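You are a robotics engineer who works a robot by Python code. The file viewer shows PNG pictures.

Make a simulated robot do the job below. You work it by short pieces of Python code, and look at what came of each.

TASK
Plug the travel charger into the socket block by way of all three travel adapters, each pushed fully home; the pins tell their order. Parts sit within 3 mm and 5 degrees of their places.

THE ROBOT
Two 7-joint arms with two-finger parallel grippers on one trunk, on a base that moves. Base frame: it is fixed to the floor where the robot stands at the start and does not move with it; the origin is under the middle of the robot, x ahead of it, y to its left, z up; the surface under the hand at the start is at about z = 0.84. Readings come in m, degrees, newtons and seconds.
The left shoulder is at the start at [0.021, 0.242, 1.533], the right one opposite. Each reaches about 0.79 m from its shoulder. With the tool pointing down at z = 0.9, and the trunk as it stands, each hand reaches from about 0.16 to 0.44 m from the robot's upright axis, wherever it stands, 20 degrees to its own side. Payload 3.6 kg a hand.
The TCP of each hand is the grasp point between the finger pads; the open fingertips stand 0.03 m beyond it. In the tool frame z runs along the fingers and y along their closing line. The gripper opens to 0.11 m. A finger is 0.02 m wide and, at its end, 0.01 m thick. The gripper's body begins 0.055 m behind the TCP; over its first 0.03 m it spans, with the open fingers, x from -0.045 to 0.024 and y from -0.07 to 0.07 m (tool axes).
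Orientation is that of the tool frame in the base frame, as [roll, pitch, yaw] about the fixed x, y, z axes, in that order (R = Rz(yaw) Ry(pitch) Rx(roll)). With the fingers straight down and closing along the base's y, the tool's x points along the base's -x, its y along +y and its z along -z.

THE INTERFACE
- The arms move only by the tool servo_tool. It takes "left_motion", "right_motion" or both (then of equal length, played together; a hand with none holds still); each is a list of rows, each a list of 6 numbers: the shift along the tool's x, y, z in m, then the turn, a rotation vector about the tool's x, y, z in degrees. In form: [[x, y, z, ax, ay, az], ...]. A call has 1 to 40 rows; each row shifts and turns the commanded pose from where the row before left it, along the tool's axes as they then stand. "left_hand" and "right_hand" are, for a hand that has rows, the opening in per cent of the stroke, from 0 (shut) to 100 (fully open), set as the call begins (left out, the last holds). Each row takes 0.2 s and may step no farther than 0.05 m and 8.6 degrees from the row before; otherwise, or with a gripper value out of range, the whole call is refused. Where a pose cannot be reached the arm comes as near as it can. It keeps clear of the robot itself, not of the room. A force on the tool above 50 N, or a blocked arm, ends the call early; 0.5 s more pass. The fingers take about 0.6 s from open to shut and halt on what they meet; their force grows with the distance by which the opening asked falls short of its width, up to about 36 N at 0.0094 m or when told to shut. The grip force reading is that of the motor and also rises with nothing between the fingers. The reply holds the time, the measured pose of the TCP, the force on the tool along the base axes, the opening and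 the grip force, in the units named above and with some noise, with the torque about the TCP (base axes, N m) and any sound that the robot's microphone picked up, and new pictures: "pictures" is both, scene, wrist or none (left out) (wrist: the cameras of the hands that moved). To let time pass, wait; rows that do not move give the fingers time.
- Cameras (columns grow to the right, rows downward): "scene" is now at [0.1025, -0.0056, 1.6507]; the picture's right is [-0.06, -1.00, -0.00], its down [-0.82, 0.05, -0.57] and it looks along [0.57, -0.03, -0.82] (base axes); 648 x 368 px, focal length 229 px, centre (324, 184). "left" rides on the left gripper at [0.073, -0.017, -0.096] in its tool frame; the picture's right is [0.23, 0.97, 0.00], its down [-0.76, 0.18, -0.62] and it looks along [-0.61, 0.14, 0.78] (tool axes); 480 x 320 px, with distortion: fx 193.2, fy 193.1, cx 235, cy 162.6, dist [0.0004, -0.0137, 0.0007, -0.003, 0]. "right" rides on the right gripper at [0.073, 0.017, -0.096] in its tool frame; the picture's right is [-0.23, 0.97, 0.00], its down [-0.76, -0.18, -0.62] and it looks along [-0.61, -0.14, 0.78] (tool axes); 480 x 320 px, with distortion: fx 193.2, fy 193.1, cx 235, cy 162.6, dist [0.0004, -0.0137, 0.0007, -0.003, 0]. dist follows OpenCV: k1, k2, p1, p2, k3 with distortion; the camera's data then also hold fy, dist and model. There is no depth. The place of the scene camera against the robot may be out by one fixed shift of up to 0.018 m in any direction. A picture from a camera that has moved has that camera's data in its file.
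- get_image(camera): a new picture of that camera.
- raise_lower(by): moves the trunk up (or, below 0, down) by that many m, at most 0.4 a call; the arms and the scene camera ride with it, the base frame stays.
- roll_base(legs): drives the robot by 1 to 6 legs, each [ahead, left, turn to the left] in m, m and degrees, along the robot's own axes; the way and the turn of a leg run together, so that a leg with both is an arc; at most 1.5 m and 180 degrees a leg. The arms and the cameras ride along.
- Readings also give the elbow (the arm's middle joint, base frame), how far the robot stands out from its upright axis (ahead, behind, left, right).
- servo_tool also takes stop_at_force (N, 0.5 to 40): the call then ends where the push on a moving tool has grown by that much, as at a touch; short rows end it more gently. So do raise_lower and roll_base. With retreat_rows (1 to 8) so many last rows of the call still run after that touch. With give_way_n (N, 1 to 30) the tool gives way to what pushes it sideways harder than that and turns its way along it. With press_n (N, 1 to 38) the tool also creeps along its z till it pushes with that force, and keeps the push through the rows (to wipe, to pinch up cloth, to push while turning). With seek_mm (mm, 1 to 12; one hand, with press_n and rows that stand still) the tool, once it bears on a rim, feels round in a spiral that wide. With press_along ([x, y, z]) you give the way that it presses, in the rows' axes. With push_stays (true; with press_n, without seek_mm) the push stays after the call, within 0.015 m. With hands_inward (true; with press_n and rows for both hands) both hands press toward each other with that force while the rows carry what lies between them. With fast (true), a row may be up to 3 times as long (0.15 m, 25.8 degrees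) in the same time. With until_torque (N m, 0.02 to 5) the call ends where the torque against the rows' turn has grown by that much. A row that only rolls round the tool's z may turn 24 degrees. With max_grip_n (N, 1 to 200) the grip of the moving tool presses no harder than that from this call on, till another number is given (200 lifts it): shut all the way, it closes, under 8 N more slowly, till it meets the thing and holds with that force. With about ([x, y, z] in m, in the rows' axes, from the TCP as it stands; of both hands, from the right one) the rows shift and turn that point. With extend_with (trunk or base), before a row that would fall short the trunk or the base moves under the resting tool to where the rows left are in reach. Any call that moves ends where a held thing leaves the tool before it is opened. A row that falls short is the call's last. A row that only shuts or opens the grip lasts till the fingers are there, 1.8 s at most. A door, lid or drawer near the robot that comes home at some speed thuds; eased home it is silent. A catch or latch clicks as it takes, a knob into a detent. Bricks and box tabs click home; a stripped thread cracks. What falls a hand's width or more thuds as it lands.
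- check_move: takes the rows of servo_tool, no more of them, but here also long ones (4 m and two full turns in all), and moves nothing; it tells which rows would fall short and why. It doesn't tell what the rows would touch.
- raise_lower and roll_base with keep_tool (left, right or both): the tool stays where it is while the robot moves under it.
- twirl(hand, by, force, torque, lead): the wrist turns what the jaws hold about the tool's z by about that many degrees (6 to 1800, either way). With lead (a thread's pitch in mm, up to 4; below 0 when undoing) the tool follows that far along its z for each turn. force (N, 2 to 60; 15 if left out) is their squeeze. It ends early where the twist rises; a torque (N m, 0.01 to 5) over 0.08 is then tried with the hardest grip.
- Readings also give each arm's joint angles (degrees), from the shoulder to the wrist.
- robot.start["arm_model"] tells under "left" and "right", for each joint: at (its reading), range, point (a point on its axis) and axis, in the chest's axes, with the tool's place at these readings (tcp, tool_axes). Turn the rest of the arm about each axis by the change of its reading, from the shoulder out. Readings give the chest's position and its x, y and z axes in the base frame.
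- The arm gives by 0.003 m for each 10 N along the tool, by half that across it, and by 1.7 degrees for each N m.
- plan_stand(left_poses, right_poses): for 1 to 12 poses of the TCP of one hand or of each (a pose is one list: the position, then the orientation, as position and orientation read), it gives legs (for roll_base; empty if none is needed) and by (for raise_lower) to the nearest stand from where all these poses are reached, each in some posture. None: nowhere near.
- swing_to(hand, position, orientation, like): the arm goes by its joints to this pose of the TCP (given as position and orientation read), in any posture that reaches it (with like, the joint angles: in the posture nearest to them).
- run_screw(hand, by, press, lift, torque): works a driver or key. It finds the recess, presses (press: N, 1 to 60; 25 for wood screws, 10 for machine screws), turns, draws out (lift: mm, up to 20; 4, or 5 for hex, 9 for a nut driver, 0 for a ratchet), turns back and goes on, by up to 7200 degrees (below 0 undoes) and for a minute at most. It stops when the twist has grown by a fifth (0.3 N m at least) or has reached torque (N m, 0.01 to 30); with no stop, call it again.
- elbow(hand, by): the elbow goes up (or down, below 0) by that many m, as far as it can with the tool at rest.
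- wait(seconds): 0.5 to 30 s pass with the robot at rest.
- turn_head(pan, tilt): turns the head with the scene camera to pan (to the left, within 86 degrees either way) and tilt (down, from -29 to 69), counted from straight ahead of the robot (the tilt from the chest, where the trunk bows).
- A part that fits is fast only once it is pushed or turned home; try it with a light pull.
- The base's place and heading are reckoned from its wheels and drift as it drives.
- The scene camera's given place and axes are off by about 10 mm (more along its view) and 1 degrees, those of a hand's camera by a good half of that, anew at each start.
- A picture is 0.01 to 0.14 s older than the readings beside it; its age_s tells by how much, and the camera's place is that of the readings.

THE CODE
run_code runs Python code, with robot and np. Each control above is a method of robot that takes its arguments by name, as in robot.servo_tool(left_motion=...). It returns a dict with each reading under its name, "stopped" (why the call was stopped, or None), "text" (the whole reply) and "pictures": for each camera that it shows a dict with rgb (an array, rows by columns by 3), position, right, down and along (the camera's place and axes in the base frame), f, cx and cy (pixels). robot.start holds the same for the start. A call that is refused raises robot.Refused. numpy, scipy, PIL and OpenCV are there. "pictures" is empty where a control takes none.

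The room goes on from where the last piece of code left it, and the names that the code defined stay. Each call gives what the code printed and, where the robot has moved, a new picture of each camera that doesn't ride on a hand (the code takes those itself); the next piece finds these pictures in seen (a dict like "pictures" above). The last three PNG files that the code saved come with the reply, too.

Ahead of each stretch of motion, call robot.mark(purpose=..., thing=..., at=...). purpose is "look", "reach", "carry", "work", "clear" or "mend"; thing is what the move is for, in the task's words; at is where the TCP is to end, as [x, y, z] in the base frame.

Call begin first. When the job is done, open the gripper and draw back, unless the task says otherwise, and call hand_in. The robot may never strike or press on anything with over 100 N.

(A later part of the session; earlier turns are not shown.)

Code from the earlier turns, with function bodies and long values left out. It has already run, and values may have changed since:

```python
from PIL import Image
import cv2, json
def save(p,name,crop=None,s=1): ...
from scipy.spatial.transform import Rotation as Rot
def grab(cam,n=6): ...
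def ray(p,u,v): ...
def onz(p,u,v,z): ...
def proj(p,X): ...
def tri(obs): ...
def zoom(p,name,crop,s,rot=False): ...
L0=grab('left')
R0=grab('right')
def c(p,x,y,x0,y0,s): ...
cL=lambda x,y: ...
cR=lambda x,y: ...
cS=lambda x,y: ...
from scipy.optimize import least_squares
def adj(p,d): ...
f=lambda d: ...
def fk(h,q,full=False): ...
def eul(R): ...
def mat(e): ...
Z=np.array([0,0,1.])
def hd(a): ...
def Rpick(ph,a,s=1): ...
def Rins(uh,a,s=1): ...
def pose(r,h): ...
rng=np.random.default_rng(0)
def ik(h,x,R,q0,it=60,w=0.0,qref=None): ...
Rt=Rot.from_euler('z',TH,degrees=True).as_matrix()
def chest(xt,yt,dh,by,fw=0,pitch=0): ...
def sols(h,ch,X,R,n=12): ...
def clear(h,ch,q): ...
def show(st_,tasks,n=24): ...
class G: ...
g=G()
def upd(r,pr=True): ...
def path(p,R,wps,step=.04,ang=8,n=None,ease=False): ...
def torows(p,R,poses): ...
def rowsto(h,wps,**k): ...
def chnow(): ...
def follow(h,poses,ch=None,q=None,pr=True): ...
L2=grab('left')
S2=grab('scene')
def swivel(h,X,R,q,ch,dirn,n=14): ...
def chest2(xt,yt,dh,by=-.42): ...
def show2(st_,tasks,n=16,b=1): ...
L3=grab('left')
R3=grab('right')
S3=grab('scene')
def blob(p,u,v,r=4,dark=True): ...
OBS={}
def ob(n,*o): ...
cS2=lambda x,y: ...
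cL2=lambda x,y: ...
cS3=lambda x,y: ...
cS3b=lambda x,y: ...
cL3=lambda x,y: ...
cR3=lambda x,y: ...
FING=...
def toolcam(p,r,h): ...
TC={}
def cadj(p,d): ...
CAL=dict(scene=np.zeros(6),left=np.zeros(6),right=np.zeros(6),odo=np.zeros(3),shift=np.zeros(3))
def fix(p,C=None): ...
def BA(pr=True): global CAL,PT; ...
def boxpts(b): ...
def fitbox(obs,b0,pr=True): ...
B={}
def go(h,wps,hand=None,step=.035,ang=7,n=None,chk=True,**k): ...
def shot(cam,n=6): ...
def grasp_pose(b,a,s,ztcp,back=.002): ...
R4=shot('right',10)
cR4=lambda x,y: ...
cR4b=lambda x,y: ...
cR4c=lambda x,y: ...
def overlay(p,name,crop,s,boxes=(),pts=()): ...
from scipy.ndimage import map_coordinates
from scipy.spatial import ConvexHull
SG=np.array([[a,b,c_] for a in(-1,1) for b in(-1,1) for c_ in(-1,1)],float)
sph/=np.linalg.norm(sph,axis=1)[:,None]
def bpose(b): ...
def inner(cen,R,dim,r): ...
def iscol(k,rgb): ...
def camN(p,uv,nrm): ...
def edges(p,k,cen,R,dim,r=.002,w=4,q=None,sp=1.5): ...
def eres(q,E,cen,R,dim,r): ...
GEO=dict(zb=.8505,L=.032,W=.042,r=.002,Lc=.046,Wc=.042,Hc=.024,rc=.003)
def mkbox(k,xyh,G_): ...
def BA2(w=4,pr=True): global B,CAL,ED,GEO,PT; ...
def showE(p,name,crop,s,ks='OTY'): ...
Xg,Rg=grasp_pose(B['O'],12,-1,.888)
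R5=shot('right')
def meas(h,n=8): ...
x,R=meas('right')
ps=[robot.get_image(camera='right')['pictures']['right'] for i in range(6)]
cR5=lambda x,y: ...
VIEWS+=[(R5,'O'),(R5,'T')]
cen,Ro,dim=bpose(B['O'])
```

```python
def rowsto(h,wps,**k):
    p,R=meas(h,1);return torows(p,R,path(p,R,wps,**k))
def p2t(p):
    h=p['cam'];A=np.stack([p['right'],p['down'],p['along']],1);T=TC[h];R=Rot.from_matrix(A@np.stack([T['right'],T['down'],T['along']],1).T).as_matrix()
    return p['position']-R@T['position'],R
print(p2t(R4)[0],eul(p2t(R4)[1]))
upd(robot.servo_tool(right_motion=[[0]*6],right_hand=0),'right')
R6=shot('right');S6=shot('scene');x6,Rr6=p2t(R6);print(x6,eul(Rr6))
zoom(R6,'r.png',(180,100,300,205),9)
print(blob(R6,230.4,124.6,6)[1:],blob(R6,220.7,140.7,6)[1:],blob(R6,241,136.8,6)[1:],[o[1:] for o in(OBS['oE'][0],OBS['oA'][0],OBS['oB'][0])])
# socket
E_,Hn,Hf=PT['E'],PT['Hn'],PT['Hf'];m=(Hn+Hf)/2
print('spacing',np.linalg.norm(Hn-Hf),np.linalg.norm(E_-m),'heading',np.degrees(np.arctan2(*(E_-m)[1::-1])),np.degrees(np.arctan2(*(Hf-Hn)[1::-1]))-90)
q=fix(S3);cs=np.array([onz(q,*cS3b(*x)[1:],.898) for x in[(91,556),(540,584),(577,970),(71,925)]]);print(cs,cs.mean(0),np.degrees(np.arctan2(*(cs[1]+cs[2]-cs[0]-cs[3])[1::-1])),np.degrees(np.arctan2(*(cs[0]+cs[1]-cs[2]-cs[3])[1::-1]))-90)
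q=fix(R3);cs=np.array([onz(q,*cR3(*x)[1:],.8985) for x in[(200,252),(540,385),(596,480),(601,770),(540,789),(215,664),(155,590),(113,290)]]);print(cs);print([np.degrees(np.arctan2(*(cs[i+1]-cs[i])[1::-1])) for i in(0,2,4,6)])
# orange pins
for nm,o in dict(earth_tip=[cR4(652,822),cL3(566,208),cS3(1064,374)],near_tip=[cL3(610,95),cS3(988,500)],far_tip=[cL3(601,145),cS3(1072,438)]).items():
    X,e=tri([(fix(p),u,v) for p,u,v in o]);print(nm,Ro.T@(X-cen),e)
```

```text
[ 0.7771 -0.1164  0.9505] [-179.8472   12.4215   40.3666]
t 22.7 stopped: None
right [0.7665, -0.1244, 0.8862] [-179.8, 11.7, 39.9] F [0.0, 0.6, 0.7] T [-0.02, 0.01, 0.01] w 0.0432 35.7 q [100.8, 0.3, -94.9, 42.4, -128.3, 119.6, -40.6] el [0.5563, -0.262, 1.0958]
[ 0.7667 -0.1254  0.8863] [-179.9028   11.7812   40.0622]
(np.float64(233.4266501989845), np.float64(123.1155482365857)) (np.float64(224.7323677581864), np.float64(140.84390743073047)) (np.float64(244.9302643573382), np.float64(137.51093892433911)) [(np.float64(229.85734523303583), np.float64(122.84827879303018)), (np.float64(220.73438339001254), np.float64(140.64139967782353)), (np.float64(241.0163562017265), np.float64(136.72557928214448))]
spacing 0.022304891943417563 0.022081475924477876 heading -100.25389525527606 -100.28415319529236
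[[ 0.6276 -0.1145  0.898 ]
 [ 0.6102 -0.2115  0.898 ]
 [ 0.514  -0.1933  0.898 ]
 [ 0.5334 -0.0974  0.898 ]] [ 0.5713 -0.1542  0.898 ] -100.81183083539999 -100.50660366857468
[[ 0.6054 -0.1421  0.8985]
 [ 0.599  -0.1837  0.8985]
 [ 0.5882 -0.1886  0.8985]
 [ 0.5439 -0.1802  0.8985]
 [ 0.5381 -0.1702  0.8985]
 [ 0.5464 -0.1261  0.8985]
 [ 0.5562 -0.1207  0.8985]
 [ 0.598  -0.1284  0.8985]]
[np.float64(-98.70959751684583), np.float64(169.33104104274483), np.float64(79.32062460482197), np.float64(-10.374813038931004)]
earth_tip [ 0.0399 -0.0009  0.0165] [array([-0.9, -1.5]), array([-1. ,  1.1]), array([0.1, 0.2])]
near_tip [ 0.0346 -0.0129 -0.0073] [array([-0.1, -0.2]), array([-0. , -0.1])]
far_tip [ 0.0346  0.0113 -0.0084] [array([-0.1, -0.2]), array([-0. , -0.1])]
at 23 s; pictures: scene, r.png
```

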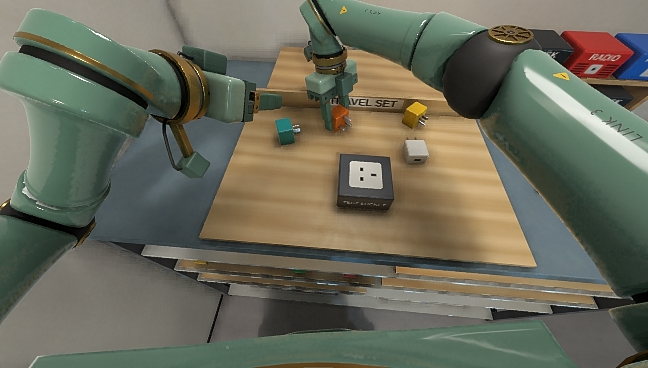

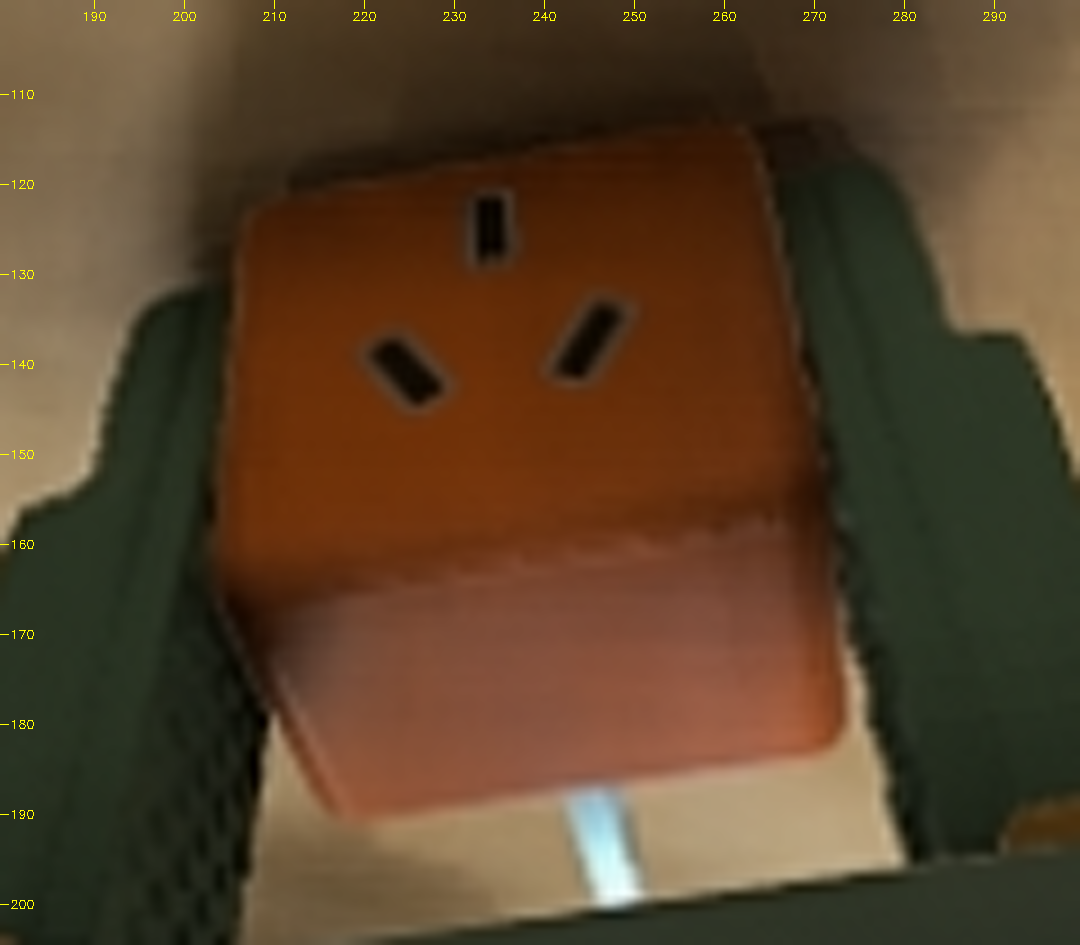

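```python
xg=np.array([.7663,-.125,.8855]);Rgm=Rpick(-139.8,11.7,-1)
cen=np.array([.7617,-.1265,.873]);ct=Rgm.T@(cen-xg);print(ct);ct[1]=0
HOLD=dict(c=ct,a=11.7,s=-1)
U=-100.5;SC=np.array([.5721,-.1549]);ZS=.8985
def ins_pose(zc,xy=None,u=None):
    R=Rins(U if u is None else u,HOLD['a'],HOLD['s']);return np.r_[SC if xy is None else xy,zc]-R@HOLD['c'],R
def bez(P_,Ra,Rb,n,t0=.15,t1=.9):
    P_=np.array(P_,float);rv=Rot.from_matrix(Rb@Ra.T).as_rotvec();ts=np.linspace(0,1,400)
    from scipy.special import comb
    m=len(P_)-1;C_=sum(comb(m,i)*((1-ts)**(m-i)*ts**i)[:,None]*P_[i] for i in range(m+1))
    L=np.r_[0,np.cumsum(np.linalg.norm(np.diff(C_,axis=0),axis=1))];out=[]
    for i in range(1,n+1):
        t=i/n;s=.45*t+.55*(3*t*t-2*t**3);x=np.array([np.interp(s*L[-1],L,C_[:,k]) for k in range(3)])
        w=np.clip((t-t0)/(t1-t0),0,1);w=.6*w+.4*(3*w*w-2*w**3)
        out.append((x,Rot.from_rotvec(rv*w).as_matrix()@Ra))
    return out
def play(h,poses,hand=None,dry=False,**k):
    p,R=meas(h,1);rows=torows(p,R,poses);a=np.array(rows)
    t=robot.check_move(**{h+'_motion':rows})['text']
    if dry or 'every row' not in t:print('not moved;',len(rows),np.linalg.norm(a[:,:3],axis=1).max().round(3),np.linalg.norm(a[:,3:],axis=1).max().round(1),t);return None
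    a={h+'_motion':rows}
    if hand is not None:a[h+'_hand']=hand
    return upd(robot.servo_tool(**a,**k),h)
Xi,Ri=ins_pose(ZS+.04+.014);print(Xi,eul(Ri))
x,R=meas('right',1)
CP=bez([x,x+[-.005,-.005,.13],Xi+[.02,0,.10],Xi],R,Ri,19,.1,.92)
for p,R_ in CP[::2]:print(p)
follow('right',CP+[ins_pose(ZS+.0165)]);play('right',CP,dry=True)
```

```text
[-0.0019 -0.0018  0.0131]
[ 0.5698 -0.1672  0.957 ] [180.  -78.3  79.5]
[ 0.7661 -0.1257  0.8946]
[ 0.7618 -0.1273  0.918 ]
[ 0.75   -0.1307  0.9468]
[ 0.7282 -0.136   0.9754]
[ 0.6971 -0.1431  0.9983]
[ 0.6603 -0.151   1.0111]
[ 0.623  -0.1586  1.011 ]
[ 0.5927 -0.1642  0.9969]
[ 0.5758 -0.1667  0.9752]
[ 0.5698 -0.1672  0.957 ]
0 [ 102.    1.  -95.   43. -128.  121.  -41.] 0.0001 [ 0.6  -0.16  1.1 ] [0.23 0.45]
3 [ 103.   11.  -88.   61. -127.  117.  -35.] 0.0 [ 0.6  -0.22  1.11] [0.26 0.48]
6 [  99.   26.  -74.   85. -124.  107.  -28.] 0.0 [ 0.6  -0.3   1.09] [0.25 0.55]
9 [  86.   40.  -59.  107. -117.   92.  -25.] 0.0 [ 0.56 -0.38  1.05] [0.2  0.62]
12 [  66.   52.  -43.  123. -104.   72.  -30.] 0.0 [ 0.5  -0.44  1.  ] [0.15 0.69]
15 [ 42.  57. -31. 129. -86.  53. -51.] 0.0001 [ 0.44 -0.47  0.96] [0.12 0.72]
18 [ 31.  56. -28. 127. -78.  50. -67.] 0.0001 [ 0.41 -0.47  0.94] [0.1  0.72]
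19 [ 27.  54. -29. 124. -78.  50. -75.] 0.0 [ 0.4  -0.46  0.93] [0.09 0.72]
not moved; 19 0.02 7.4 every row is in reach
at 23 s; pictures: scene
```

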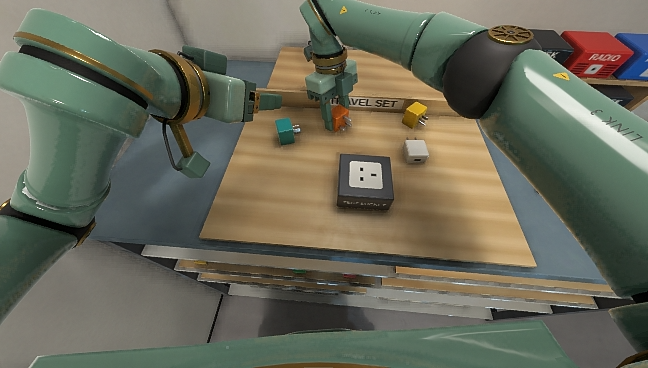

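```python
robot.mark(purpose='carry',thing='orange travel adapter',at=list(ins_pose(ZS+.0165)[0]))
play('right',CP)
R7=shot('right');S7=shot('scene');x7,Rr7=p2t(R7);print(x7,eul(Rr7),x7-Xi)
def held(x,R,dim=(.033,.044,.044)):
    R0_=Rpick(0,HOLD['a'],HOLD['s']);Rb=R@R0_.T
    return x+R@HOLD['c'],Rb,np.array(dim)
def bx(cen,R,dim):
    return {a+e+t:cen+R@(np.array([sa,se,st])*dim/2) for a,sa in(('f',1),('b',-1)) for e,se in(('l',1),('r',-1)) for t,st in(('t',1),('b',-1))}
cen,Rb,dim=held(x7,Rr7)
pins=[cen+Rb@np.array(v) for v in([.039,0,.0147],[.0345,.0111,-.0075],[.0345,-.0111,-.0075])]
overlay(S7,'s.png',(325,115,425,205),10,[bx(cen,Rb,dim)],pins+[PT['E'],PT['Hn'],PT['Hf']])
overlay(R7,'r.png',(130,40,350,210),5,[bx(cen,Rb,dim)],pins+[PT['E'],PT['Hn'],PT['Hf']])
print(blob(R7,233.4,123.1,6)[1:],blob(R7,224.7,140.8,6)[1:],blob(R7,244.9,137.5,6)[1:])
```

```text
t 26.9 stopped: None
right [0.567, -0.1671, 0.9569] [179.2, -78.1, 80.3] F [-0.1, 0.0, -0.5] T [0.01, 0.0, 0.0] w 0.0431 35.8 q [27.7, 52.7, -23.1, 127.7, -83.4, 54.4, -65.6] el [0.3107, -0.52, 0.9223]
[ 0.5669 -0.1689  0.956 ] [179.5021 -78.024   80.0439] [-0.0029 -0.0017 -0.0009]
(np.float64(233.95815618706646), np.float64(124.68740210337883)) (np.float64(224.6622892635315), np.float64(140.7787045252884)) (np.float64(244.88136307746356), np.float64(137.2465132619006))
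at 27 s; pictures: scene, s.png, r.png
```

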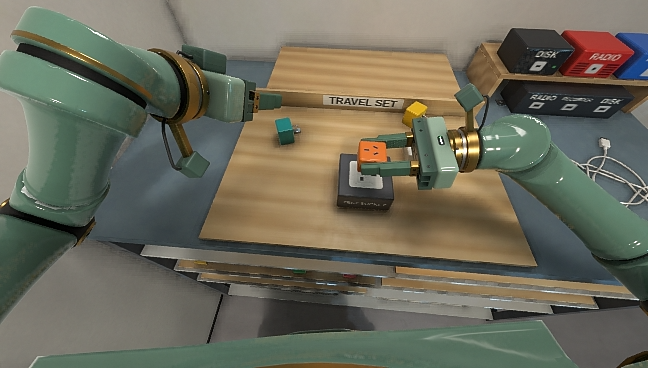

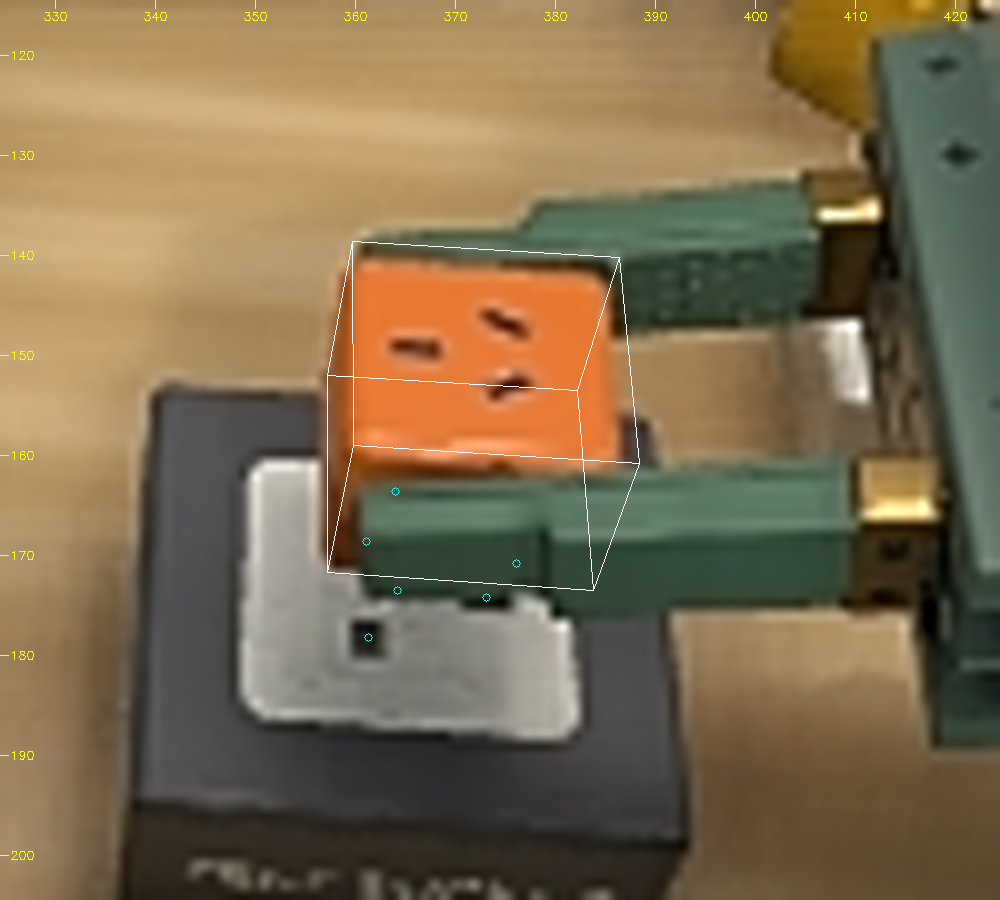

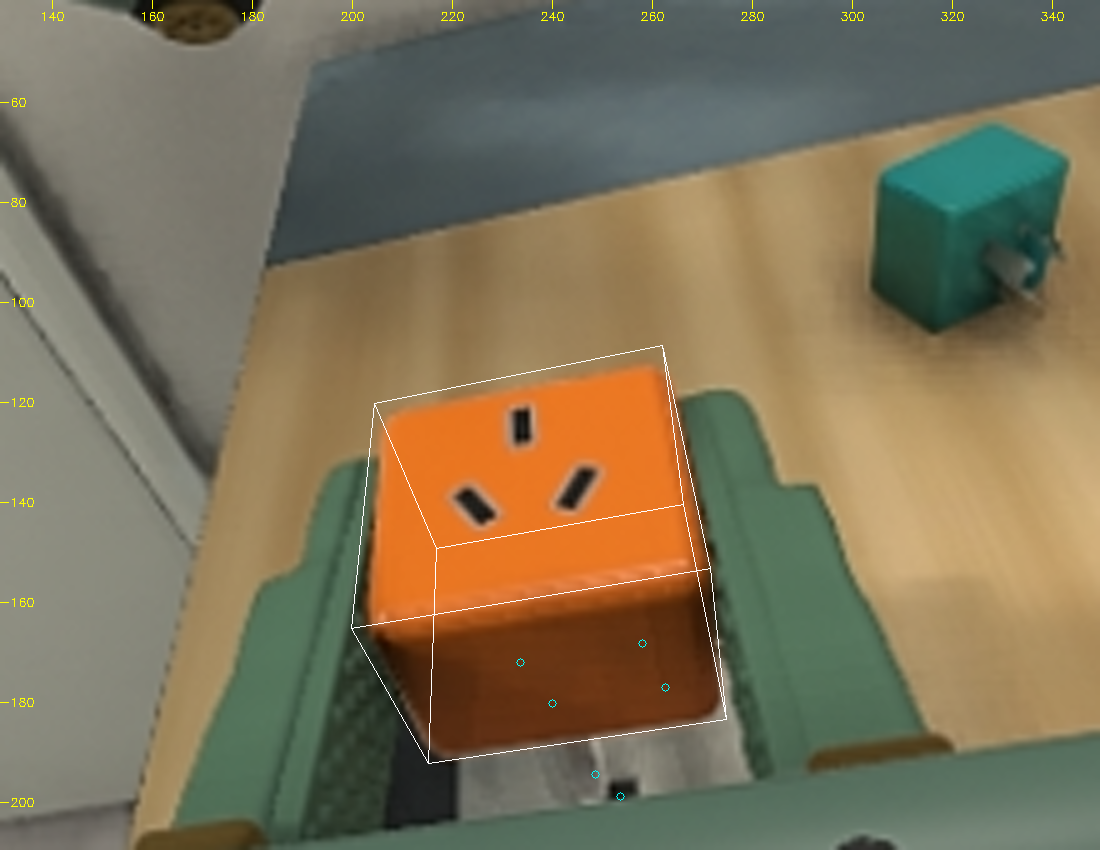

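```python
R7=shot('right',10)
overlay(R7,'r.png',(220,175,285,210),18,[],pins+[PT['E'],PT['Hn'],PT['Hf']])
cS7=lambda x,y:c(S7,x,y,325,115,10)
q=fix(S7);qr=fix(R7)
for nm,uv,uvr,v in[('E',(416,349),(233.9,124.7),[-.016,0,-.0146]),('near',(508,387),(224.7,140.8),[-.016,-.007,.0023]),('far',(505,323),(244.9,137.3),[-.016,.007,.0023])]:
    b=blob(*cS7(*uv),3);X=cen+Rb@np.array(v);print(nm,X,proj(q,X)[0]-b[1:],onz(q,*b[1:],X[2])-X,proj(qr,X)[0]-uvr,tri([(q,*b[1:]),(qr,*uvr)]))
b=blob(S7,361,178.3,4);print(proj(q,PT['Hn'])[0]-b[1:],S7['position']-S3['position'],S7['along']-S3['along'],b[1:],OBS['Hn'][4][1:])
print(g.r['chest position'],g.r['robot x, y, heading'],Rt.T@np.array(g.r['right_elbow']))
cT,RT,dT=bpose(B['T']);E=edges(R7,'T',cT,RT,dT,r=.003);print(len(E),eres(qr,E,cT,RT,dT,.004).round(1))
```

```text
E [ 0.5718 -0.1422  0.9674] [-1.8388 -0.2653] [-0.0008 -0.0028  0.    ] [-0.799 -3.448] (array([ 0.5716, -0.1453,  0.9667]), [array([0., 0.]), array([ 0., -0.])])
near [ 0.5619 -0.1575  0.9675] [-0.2084 -0.2955] [-0.0006 -0.0002  0.    ] [-1.0268 -1.5885] (array([ 0.5622, -0.1582,  0.9664]), [array([-0., -0.]), array([-0.,  0.])])
far [ 0.5756 -0.1601  0.9675] [-0.1742 -0.4726] [-0.001  -0.0001  0.    ] [-0.6963 -1.8714] (array([ 0.5758, -0.1606,  0.9662]), [array([ 0., -0.]), array([0., 0.])])
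[-1.1432  2.8114] [ 0.0001  0.0001 -0.0011] [ 0.0002 -0.0001  0.0002] (np.float64(362.50081399310943), np.float64(175.41305417786697)) (np.float64(361.05265848670757), np.float64(178.53936605316974))
[0.2347, -0.0368, 1.1119] [0.1538, -0.035, -2.1] [ 0.3987 -0.4561  0.9223]
63 [ 0.4  0.8  0.6  0.5  0.8  0.6  0.5  0.8  0.6  0.4  1.   1.4  0.6  0.8  0.2 -0.1 -0.1 -0.1 -0.1 -0.  -0.5 -0.6 -0.6 -0.7 -0.5 -0.5 -0.5 -1.  -0.9 -1.  -0.8
 -0.8 -0.8 -0.9 -0.9 -1.  -1.1 -1.1 -1.1 -1.  -0.8 -0.1 -0.1 -0.1  0.  -0.2 -0.1 -0.1 -0.   0.  -0.1 -0.  -0.  -0.1  0.7  0.6  0.7  0.7  0.7  0.7  0.8  0.6
  0.8]
at 27 s; pictures: r.png
```

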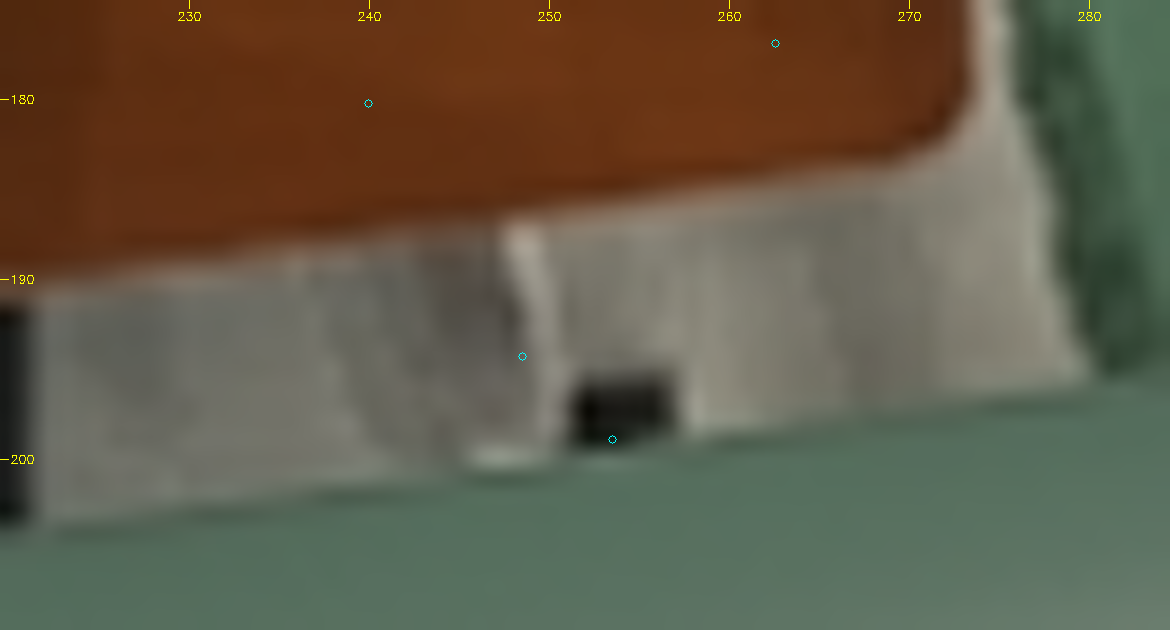

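```python
SC=np.array([.5729,-.1548])
upd(robot.elbow(hand='right',by=.045),'right')
Xi,Ri=ins_pose(ZS+.04+.004)
go('right',[(Xi,Ri)],step=.006)
R8=shot('right');S8=shot('scene');x8,Rr8=p2t(R8);print(x8,x8-Xi,Rot.from_matrix(Rr8@Ri.T).as_rotvec(degrees=True))
cen,Rb,dim=held(x8,Rr8)
pins=[cen+Rb@np.array(v) for v in([.039,0,.0147],[.0345,.0111,-.0075],[.0345,-.0111,-.0075])]
overlay(R8,'r.png',(220,175,285,210),18,[],pins+[PT['E'],PT['Hn'],PT['Hf']])
overlay(S8,'s.png',(325,115,425,205),10,[bx(cen,Rb,dim)],[PT['E'],PT['Hn'],PT['Hf']])
```

```text
t 27.8 stopped: None
right [0.5673, -0.1667, 0.9565] [179.7, -78.5, 79.9] F [0.4, 0.7, -1.3] T [0.01, -0.02, -0.03] w 0.0431 35.6 q [35.8, 60.5, -35.7, 127.2, -70.7, 43.7, -70.0] el [0.3215, -0.5466, 0.9635]
t 28.5 stopped: None
right [0.5702, -0.1644, 0.9469] [179.8, -78.5, 79.9] F [0.3, 1.4, -0.9] T [0.01, -0.01, -0.01] w 0.0431 36.0 q [35.2, 59.4, -36.4, 125.9, -71.3, 43.9, -71.4] el [0.3228, -0.5407, 0.9565]
[ 0.5709 -0.1661  0.9462] [ 0.0003  0.001  -0.0008] [ 0.197  -0.0655  0.084 ]
at 28 s; pictures: scene, r.png, s.png
```

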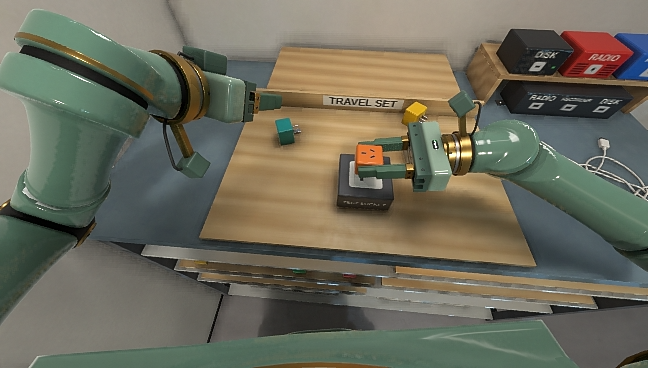

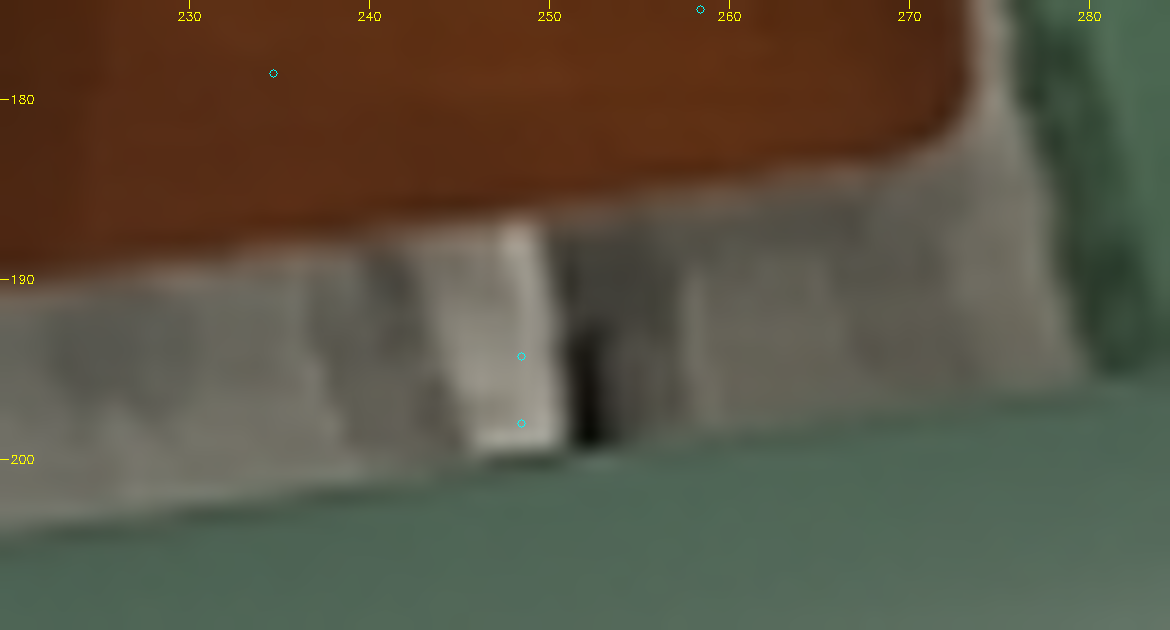

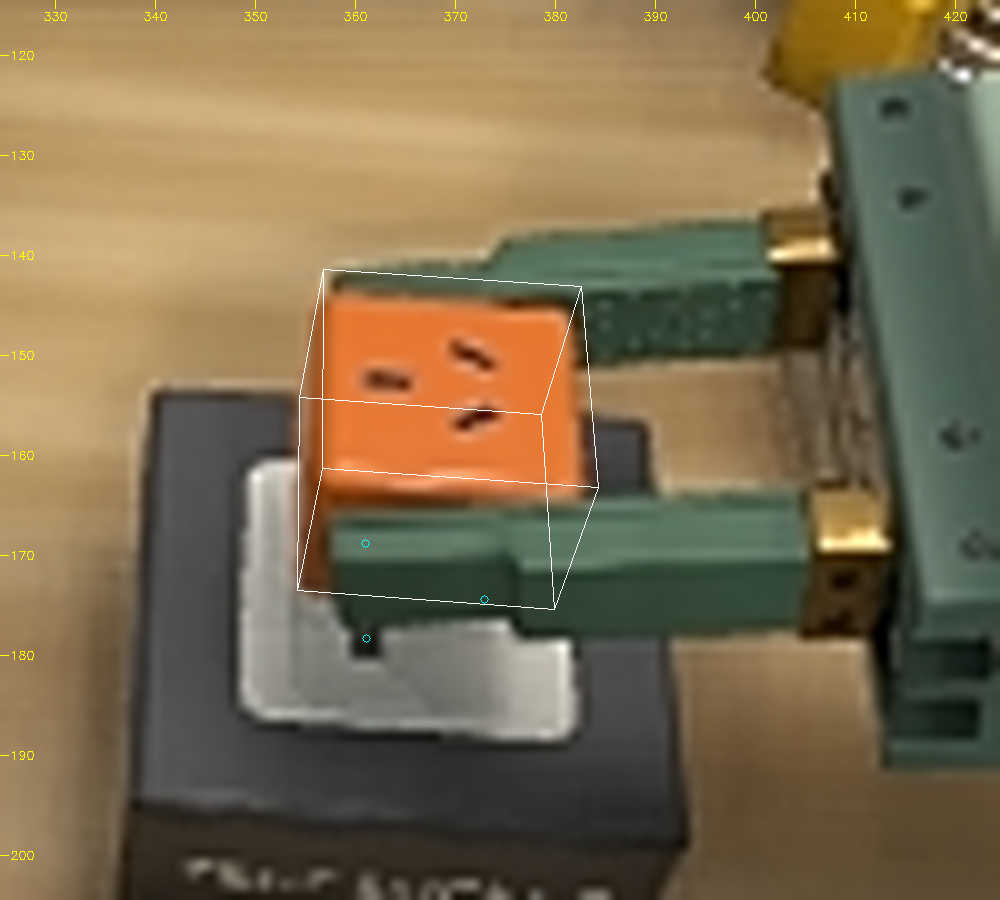

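```python
def press(h,N=25,seek=3,rows=3):
    x,R=meas(h,1);k=dict(seek_mm=seek) if seek else {}
    r=upd(robot.servo_tool(**{h+'_motion':[[0]*6]*rows},press_n=N,press_along=[float(v) for v in R.T@-Z],**k),h)
    print([l for l in r['text'].split('\n') if not l.startswith(('left_','right_','chest','robot','trunk','stands','head','clock'))])
    return r
robot.mark(purpose='work',thing='orange travel adapter into the socket block',at=list(ins_pose(ZS+.0165)[0]))
press('right',25,3)
R9=shot('right');S9=shot('scene');x9,Rr9=p2t(R9);cen,Rb,dim=held(x9,Rr9);print(x9,cen,Rot.from_matrix(Rr9@Ri.T).as_rotvec(degrees=True))
overlay(R9,'r.png',(170,90,310,210),8,[bx(cen,Rb,dim)])
overlay(S9,'s.png',(325,125,425,215),10,[bx(cen,Rb,dim)])
print(blob(R9,224.7,140.8,6)[1:],blob(R9,244.9,137.5,6)[1:])
```

```text
t 34.0 stopped: stopped in row 3 (right hand): it sank and bears again, or is held from two sides; the commanded pose is now the measured one
right [0.5702, -0.1664, 0.9222] [176.0, -78.9, 83.6] F [0.2, -1.0, 1.9] T [-0.02, -0.02, -0.02] w 0.0431 36.2 q [31.6, 57.9, -36.1, 123.3, -69.9, 44.6, -78.3] el [0.3138, -0.5352, 0.9443]
["right joints allow a turn about the tool's z of: [340.0, -90.0]", 'the right tool went since the first touch: [0.0002, -0.0024, -0.0225]', 'heard: snap', 'stopped in row 3 (right hand): it sank and bears again, or is held from two sides; the commanded pose is now the measured one']
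[ 0.5709 -0.1675  0.9221] [ 0.5732 -0.1551  0.9178] [ 0.5458 -0.8986  0.2939]
(np.float64(224.63407370196276), np.float64(140.72220029423374)) (np.float64(244.9220518437386), np.float64(137.10533041255934))
at 34 s; pictures: scene, r.png, s.png
```

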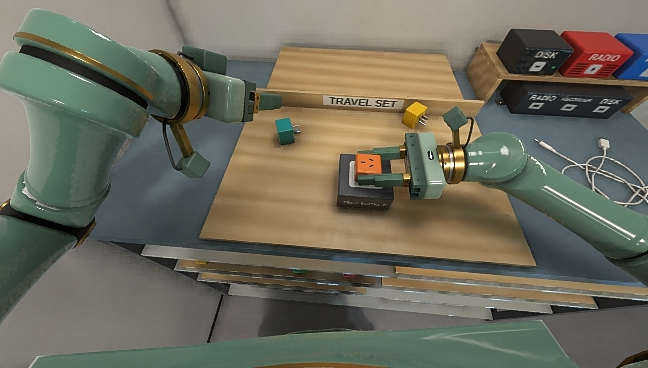

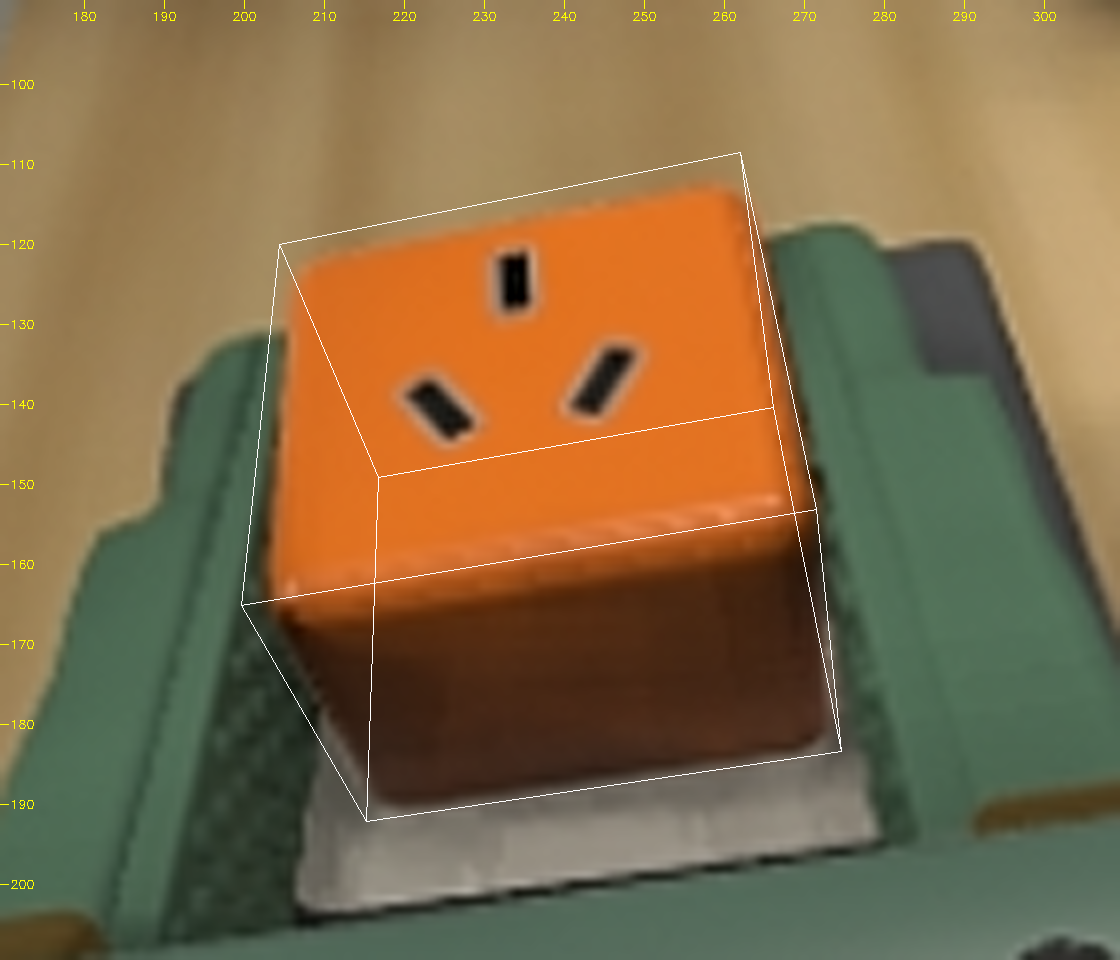

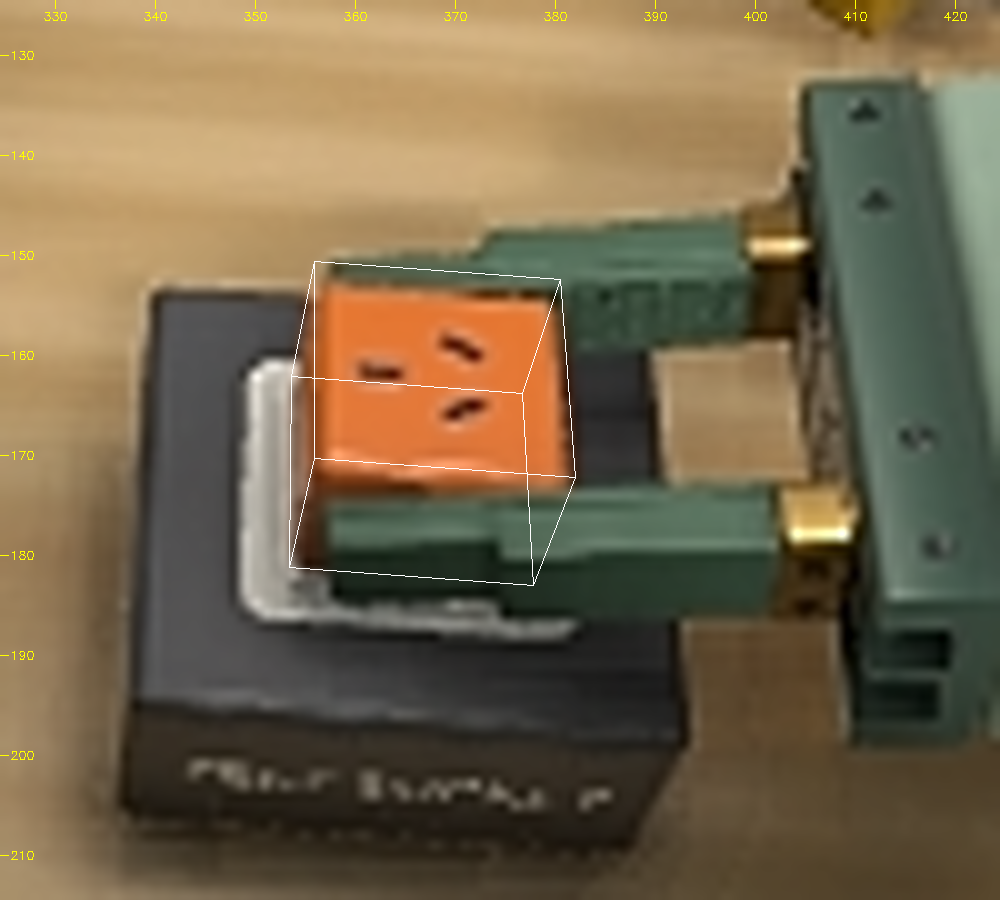

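```python
HOME={'O':(x9.copy(),Rr9.copy(),dict(HOLD))}
Xg,Rg=grasp_pose(B['T'],12,-1,.886);Xp=Xg-.06*Rg[:,2];print(Xg,Xp)
x,R=meas('right',1)
RP=[(x,R)]*2+bez([x,x+[0,-.01,.12],Xp+[-.03,-.03,.09],Xp],R,Rg,18,.15,.97)
xl,Rl=meas('left',1);wl=xl-.19*Rl[:,2];Rl2=Rpick(28,60,-1);xl2=wl+[-.0,.0,0]+.19*Rl2[:,2]
LP=bez([xl,(xl+xl2)/2+[.02,0,0],xl2],Rl,Rl2,12,0,1);LP+=[LP[-1]]*(len(RP)-len(LP))
follow('right',RP+[(Xg,Rg)]);print(xl2);follow('left',LP)
rr,rl=torows(x,R,RP),torows(xl,Rl,LP);print(np.linalg.norm(np.array(rr)[:,3:],axis=1).max(),np.linalg.norm(np.array(rl)[:,3:],axis=1).max())
print(robot.check_move(right_motion=rr+torows(*RP[-1],[(Xg,Rg)]),left_motion=rl+[[0]*6])['text'])
for p,_ in RP[::2]:print(p)
```

```text
[0.7264 0.0023 0.886 ] [0.7239 0.0145 0.9447]
0 [ 32.  58. -36. 123. -70.  45. -79.] 0.0 [ 0.41 -0.47  0.95] [0.1  0.72]
3 [ 34.  59. -36. 125. -70.  45. -74.] 0.0 [ 0.41 -0.47  0.95] [0.11 0.72]
6 [ 56.  58. -45. 126. -86.  53. -54.] 0.0001 [ 0.47 -0.46  0.99] [0.14 0.71]
9 [  82.   43.  -59.  116. -104.   75.  -45.] 0.0001 [ 0.55 -0.39  1.04] [0.19 0.62]
12 [ 101.   25.  -75.   97. -112.   93.  -51.] 0.0 [ 0.6  -0.29  1.11] [0.26 0.51]
15 [ 111.    4.  -90.   73. -115.  105.  -64.] 0.0 [ 0.6  -0.18  1.15] [0.28 0.4 ]
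18 [ 113.  -14. -103.   49. -117.  113.  -79.] 0.0001 [ 0.56 -0.09  1.15] [0.28 0.32]
20 [ 106.  -14. -106.   47. -119.  108.  -77.] 0.0002 [ 0.57 -0.08  1.12] [0.22 0.32]
[0.6519 0.1889 1.0444]
0 [  63.   28.  -41.  139.   77. -128.   91.] 0.0 [0.43 0.41 0.94] [0.1  0.08]
3 [  65.   30.  -43.  140.   79. -141.  108.] 0.0001 [0.43 0.42 0.96] [0.11 0.07]
6 [  72.   35.  -50.  141.   94. -162.  139.] 0.0002 [0.43 0.44 0.99] [0.14 0.05]
9 [  99.   46.  -78.  140.  108. -162.  170.] 0.0001 [0.43 0.48 1.1 ] [0.25 0.01]
10 [ 115.   46.  -95.  140.  104. -149.  170.] 0.0013 [0.42 0.48 1.16] [0.29 0.01]
11 [ 130.   43. -111.  139.  102. -136.  170.] 0.005 [0.41 0.47 1.21] [0.29 0.02]
12 [ 132.   43. -114.  139.  101. -133.  170.] 0.0018 [0.41 0.47 1.22] [0.29 0.02]
15 [ 134.   42. -115.  139.  100. -132.  170.] 0.0002 [0.41 0.47 1.23] [0.29 0.02]
18 [ 134.   42. -115.  139.  100. -132.  170.] 0.0002 [0.41 0.47 1.23] [0.29 0.02]
19 [ 134.   42. -115.  139.  100. -132.  170.] 0.0002 [0.41 0.47 1.23] [0.29 0.02]
7.529428591248814 5.484753945008472
every row is in reach
[ 0.5709 -0.1675  0.9221]
[ 0.5712 -0.1679  0.9315]
[ 0.5753 -0.1648  0.9578]
[ 0.5888 -0.1497  0.9865]
[ 0.6117 -0.1219  1.0058]
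[ 0.6389 -0.0881  1.0122]
[ 0.6662 -0.054   1.0074]
[ 0.6906 -0.024   0.9935]
[ 0.7094 -0.0016  0.9736]
[0.7208 0.0113 0.9529]
at 34 s; pictures: scene
```

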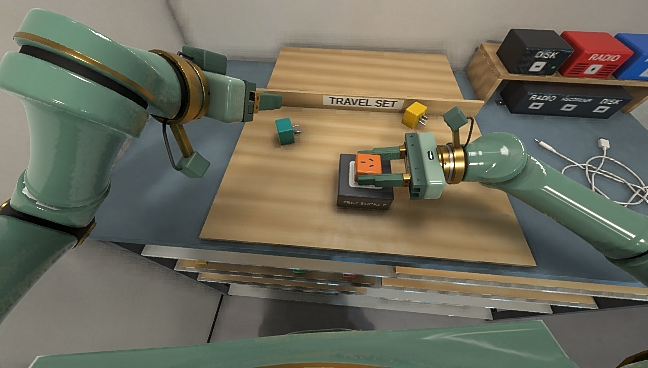

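```python
def spheres(h,q,ch,w=.07):
    x,R,pts,_=fk(h,q,True);x=ch[1]@x+ch[0];R=ch[1]@R;pts=pts@ch[1].T+ch[0];sg=1 if h=='right' else -1
    loc=[([0,s*(w/2+.008),z],.016) for s in(-1,1) for z in(.02,-.01,-.04)]+[([-.01,y,z],.04) for y in(-.045,0,.045) for z in(-.08,-.11)]+[([.075,.017*sg,-.1],.028),([0,0,-.14],.05)]
    S=[np.r_[x+R@np.array(l),r] for l,r in loc]+[np.r_[p,.068] for p in np.linspace(pts[3],pts[5],5)]+[np.r_[p,.065] for p in np.linspace(pts[1],pts[3],4)]
    return np.array(S)
def sdist(A,B_): return (np.linalg.norm(A[:,None,:3]-B_[None,:,:3],axis=2)-A[:,None,3]-B_[None,:,3]).min()
ch=chnow();q=np.array(g.r['right_joint angles']);RS=[]
for P_ in RP+[(Xg,Rg)]:
    q=follow('right',[P_],q=q,pr=False);RS.append(spheres('right',q,ch))
RSall=np.vstack(RS);ql0=np.array(g.r['left_joint angles'])
print('now',sdist(spheres('left',ql0,ch),RSall))
def cost(q):
    dt,dw=clear('left',ch,q);S=spheres('left',q,ch);d=sdist(S,RSall);T=S[:,:3]@Rt
    return np.r_[(q-ql0)/40,300*max(0,.11-dt),300*max(0,.10-dw),300*max(0,.05-d),max(0,q[3]-136),max(0,-125-q[5])/3,300*max(0,(T[:,1]+S[:,3]).max()-.46)]
s=least_squares(cost,ql0+[5,-5,0,-3,0,10,0],diff_step=1e-3);ql1=s.x;print(ql1,s.fun)
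x_,R_=fk('left',ql1);print(ch[1]@x_+ch[0],eul(ch[1]@R_),(ch[1]@R_)[:,2],clear('left',ch,ql1),sdist(spheres('left',ql1,ch),RSall))
```

```text
now -0.01643127884533946
[  69.5967   24.8078  -67.3763  136.0203   96.596  -119.2387   91.9131] [ 0.1674 -0.0548 -0.6769 -0.0795  0.4799  0.1615  0.1078  0.0538  0.0249  0.0496  0.0203  0.      0.    ]
[ 0.5228 -0.0294  0.9017] [-173.8743   24.1356  134.2637] [ 0.2074 -0.3657 -0.9073] (np.float64(0.1098207957170716), np.float64(0.09991713562403415)) 0.049834690681279645
at 34 s; pictures: none, as the robot has not moved
```

```python
def cost(q):
    dt,dw=clear('left',ch,q);S=spheres('left',q,ch);d=sdist(S,RSall);T=S[:,:3]@Rt
    return np.r_[(q-ql0)/40,300*max(0,.11-dt),300*max(0,.10-dw),300*max(0,.045-d),max(0,q[3]-137),max(0,-125-q[5])/3,300*max(0,(T[:,1]+S[:,3]).max()-.46),300*max(0,.96-(T[:14,2]-S[:14,3]).min()),300*max(0,.09-(T[:14,1]-S[:14,3]).min())]
res=[]
for i in range(8):
    s=least_squares(cost,ql0+rng.normal(size=7)*[15,10,15,3,30,30,30],diff_step=1e-3,max_nfev=60);res.append((s.cost,s.x))
res.sort(key=lambda t:t[0])
for c_,ql1 in res[:5]:
    x_,R_=fk('left',ql1);print(round(c_,2),ql1.round(),ch[1]@x_+ch[0],eul(ch[1]@R_).round(),(ch[1]@R_)[:,2],np.round(clear('left',ch,ql1),3),round(sdist(spheres('left',ql1,ch),RSall),3))
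```

```text
0.25 [  84.   21.  -24.  137.   72. -125.   89.] [0.6491 0.0802 1.272 ] [ -98.   83. -118.] [ 0.9337 -0.3576 -0.0171] [0.193 0.1  ] 0.045
0.26 [  81.   21.  -21.  137.   68. -125.   89.] [0.6609 0.1016 1.2657] [ -94.   79. -111.] [ 0.9531 -0.3025 -0.0121] [0.176 0.1  ] 0.045
0.75 [  81.   20.   -7.  137.  104. -125.  102.] [0.5998 0.076  1.2595] [-109.   60. -152.] [ 0.6982 -0.6976 -0.1607] [0.18 0.1 ] 0.045
0.84 [  69.   21.  -12.  137.   54. -125.   52.] [0.694  0.1887 1.2307] [96. 75. 94.] [ 0.9994 -0.0229 -0.0258] [0.121 0.1  ] 0.045
1.51 [ 31.  24.  -2. 137. 117. -99.  80.] [0.5639 0.058  1.0207] [-108.   18. -176.] [ 0.1694 -0.9389 -0.2997] [0.11 0.1 ] 0.045
at 34 s; pictures: none, as the robot has not moved
```

```python
def jpath(h,q0,q1,n):
    x0,R0_=meas(h,1);a,Ra=fk(h,q0);a=ch[1]@a+ch[0];Ra=ch[1]@Ra;out=[]
    for i in range(1,n+1):
        t=i/n;t=.5*t+.5*(3*t*t-2*t**3);x,R=fk(h,q0+(q1-q0)*t);out.append((ch[1]@x+ch[0]+x0-a,ch[1]@R@Ra.T@R0_))
    return out
for ql1 in(res[0][1],np.array([82,14,-22,134,68,-118,85.])):
    LP=jpath('left',ql0,ql1,10);qe=follow('left',LP);print(LP[-1][0],sdist(spheres('left',qe,ch),RSall))
```

```text
0 [  64.   27.  -39.  139.   77. -125.   87.] 0.0 [0.44 0.41 0.95] [0.1  0.08]
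3 [  71.   25.  -34.  138.   75. -125.   88.] 0.0 [0.46 0.4  0.98] [0.13 0.09]
6 [  79.   23.  -28.  137.   73. -124.   89.] 0.0 [0.48 0.4  1.01] [0.17 0.09]
9 [  85.   22.  -24.  137.   72. -124.   89.] 0.0 [0.49 0.4  1.04] [0.2  0.09]
[0.6504 0.0825 1.2723] 0.04529995840158842
0 [  64.   27.  -39.  139.   77. -125.   87.] 0.0 [0.44 0.4  0.95] [0.1  0.09]
3 [  70.   23.  -34.  137.   74. -122.   86.] 0.0 [0.46 0.39 0.97] [0.12 0.1 ]
6 [  78.   19.  -28.  135.   71. -118.   86.] 0.0 [0.49 0.38 1.01] [0.16 0.11]
9 [  83.   17.  -24.  134.   68. -115.   86.] 0.0 [0.5  0.37 1.03] [0.19 0.12]
[0.6529 0.0472 1.278 ] 0.0428899147347669
at 34 s; pictures: none, as the robot has not moved
```

```python
LP2=LP+[LP[-1]]*(len(RP)-len(LP))
rr,rl=torows(*meas('right',1),RP),torows(*meas('left',1),LP2)
t=robot.check_move(right_motion=rr,left_motion=rl)['text'];print(t)
if 'every row' in t:
    robot.mark(purpose='reach',thing='teal travel adapter',at=list(Xg))
    upd(robot.servo_tool(right_motion=rr,left_motion=rl,right_hand=58))
    R10=shot('right');S10=shot('scene');x,R=p2t(R10);print(x-Xp,Rot.from_matrix(R@Rg.T).as_rotvec(degrees=True))
    overlay(R10,'r.png',(170,60,310,200),8,[boxpts(B['T'])]);zoom(S10,'s.png',(325,125,425,215),10);save(R10,'r2.png',s=2.5)
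```

```text
every row is in reach
t 39.0 stopped: None
left [0.6529, 0.0441, 1.2779] [-89.5, 76.9, -117.9] F [-0.1, 0.6, 0.1] T [0.03, 0.0, 0.02] w 0.077 0.1 q [83.2, 17.2, -24.3, 134.1, 67.9, -115.4, 87.0] el [0.5549, 0.2764, 1.0343]
right [0.7253, 0.0158, 0.9451] [179.9, 11.6, 101.4] F [0.1, -0.5, -0.2] T [0.0, 0.02, 0.01] w 0.0638 0.0 q [112.1, -16.6, -104.8, 44.4, -116.6, 113.3, -81.6] el [0.5362, -0.1722, 1.147]
[ 0.0013 -0.0005 -0.    ] [0.387  0.0535 0.1108]
at 39 s; pictures: scene, r.png, s.png, r2.png
```

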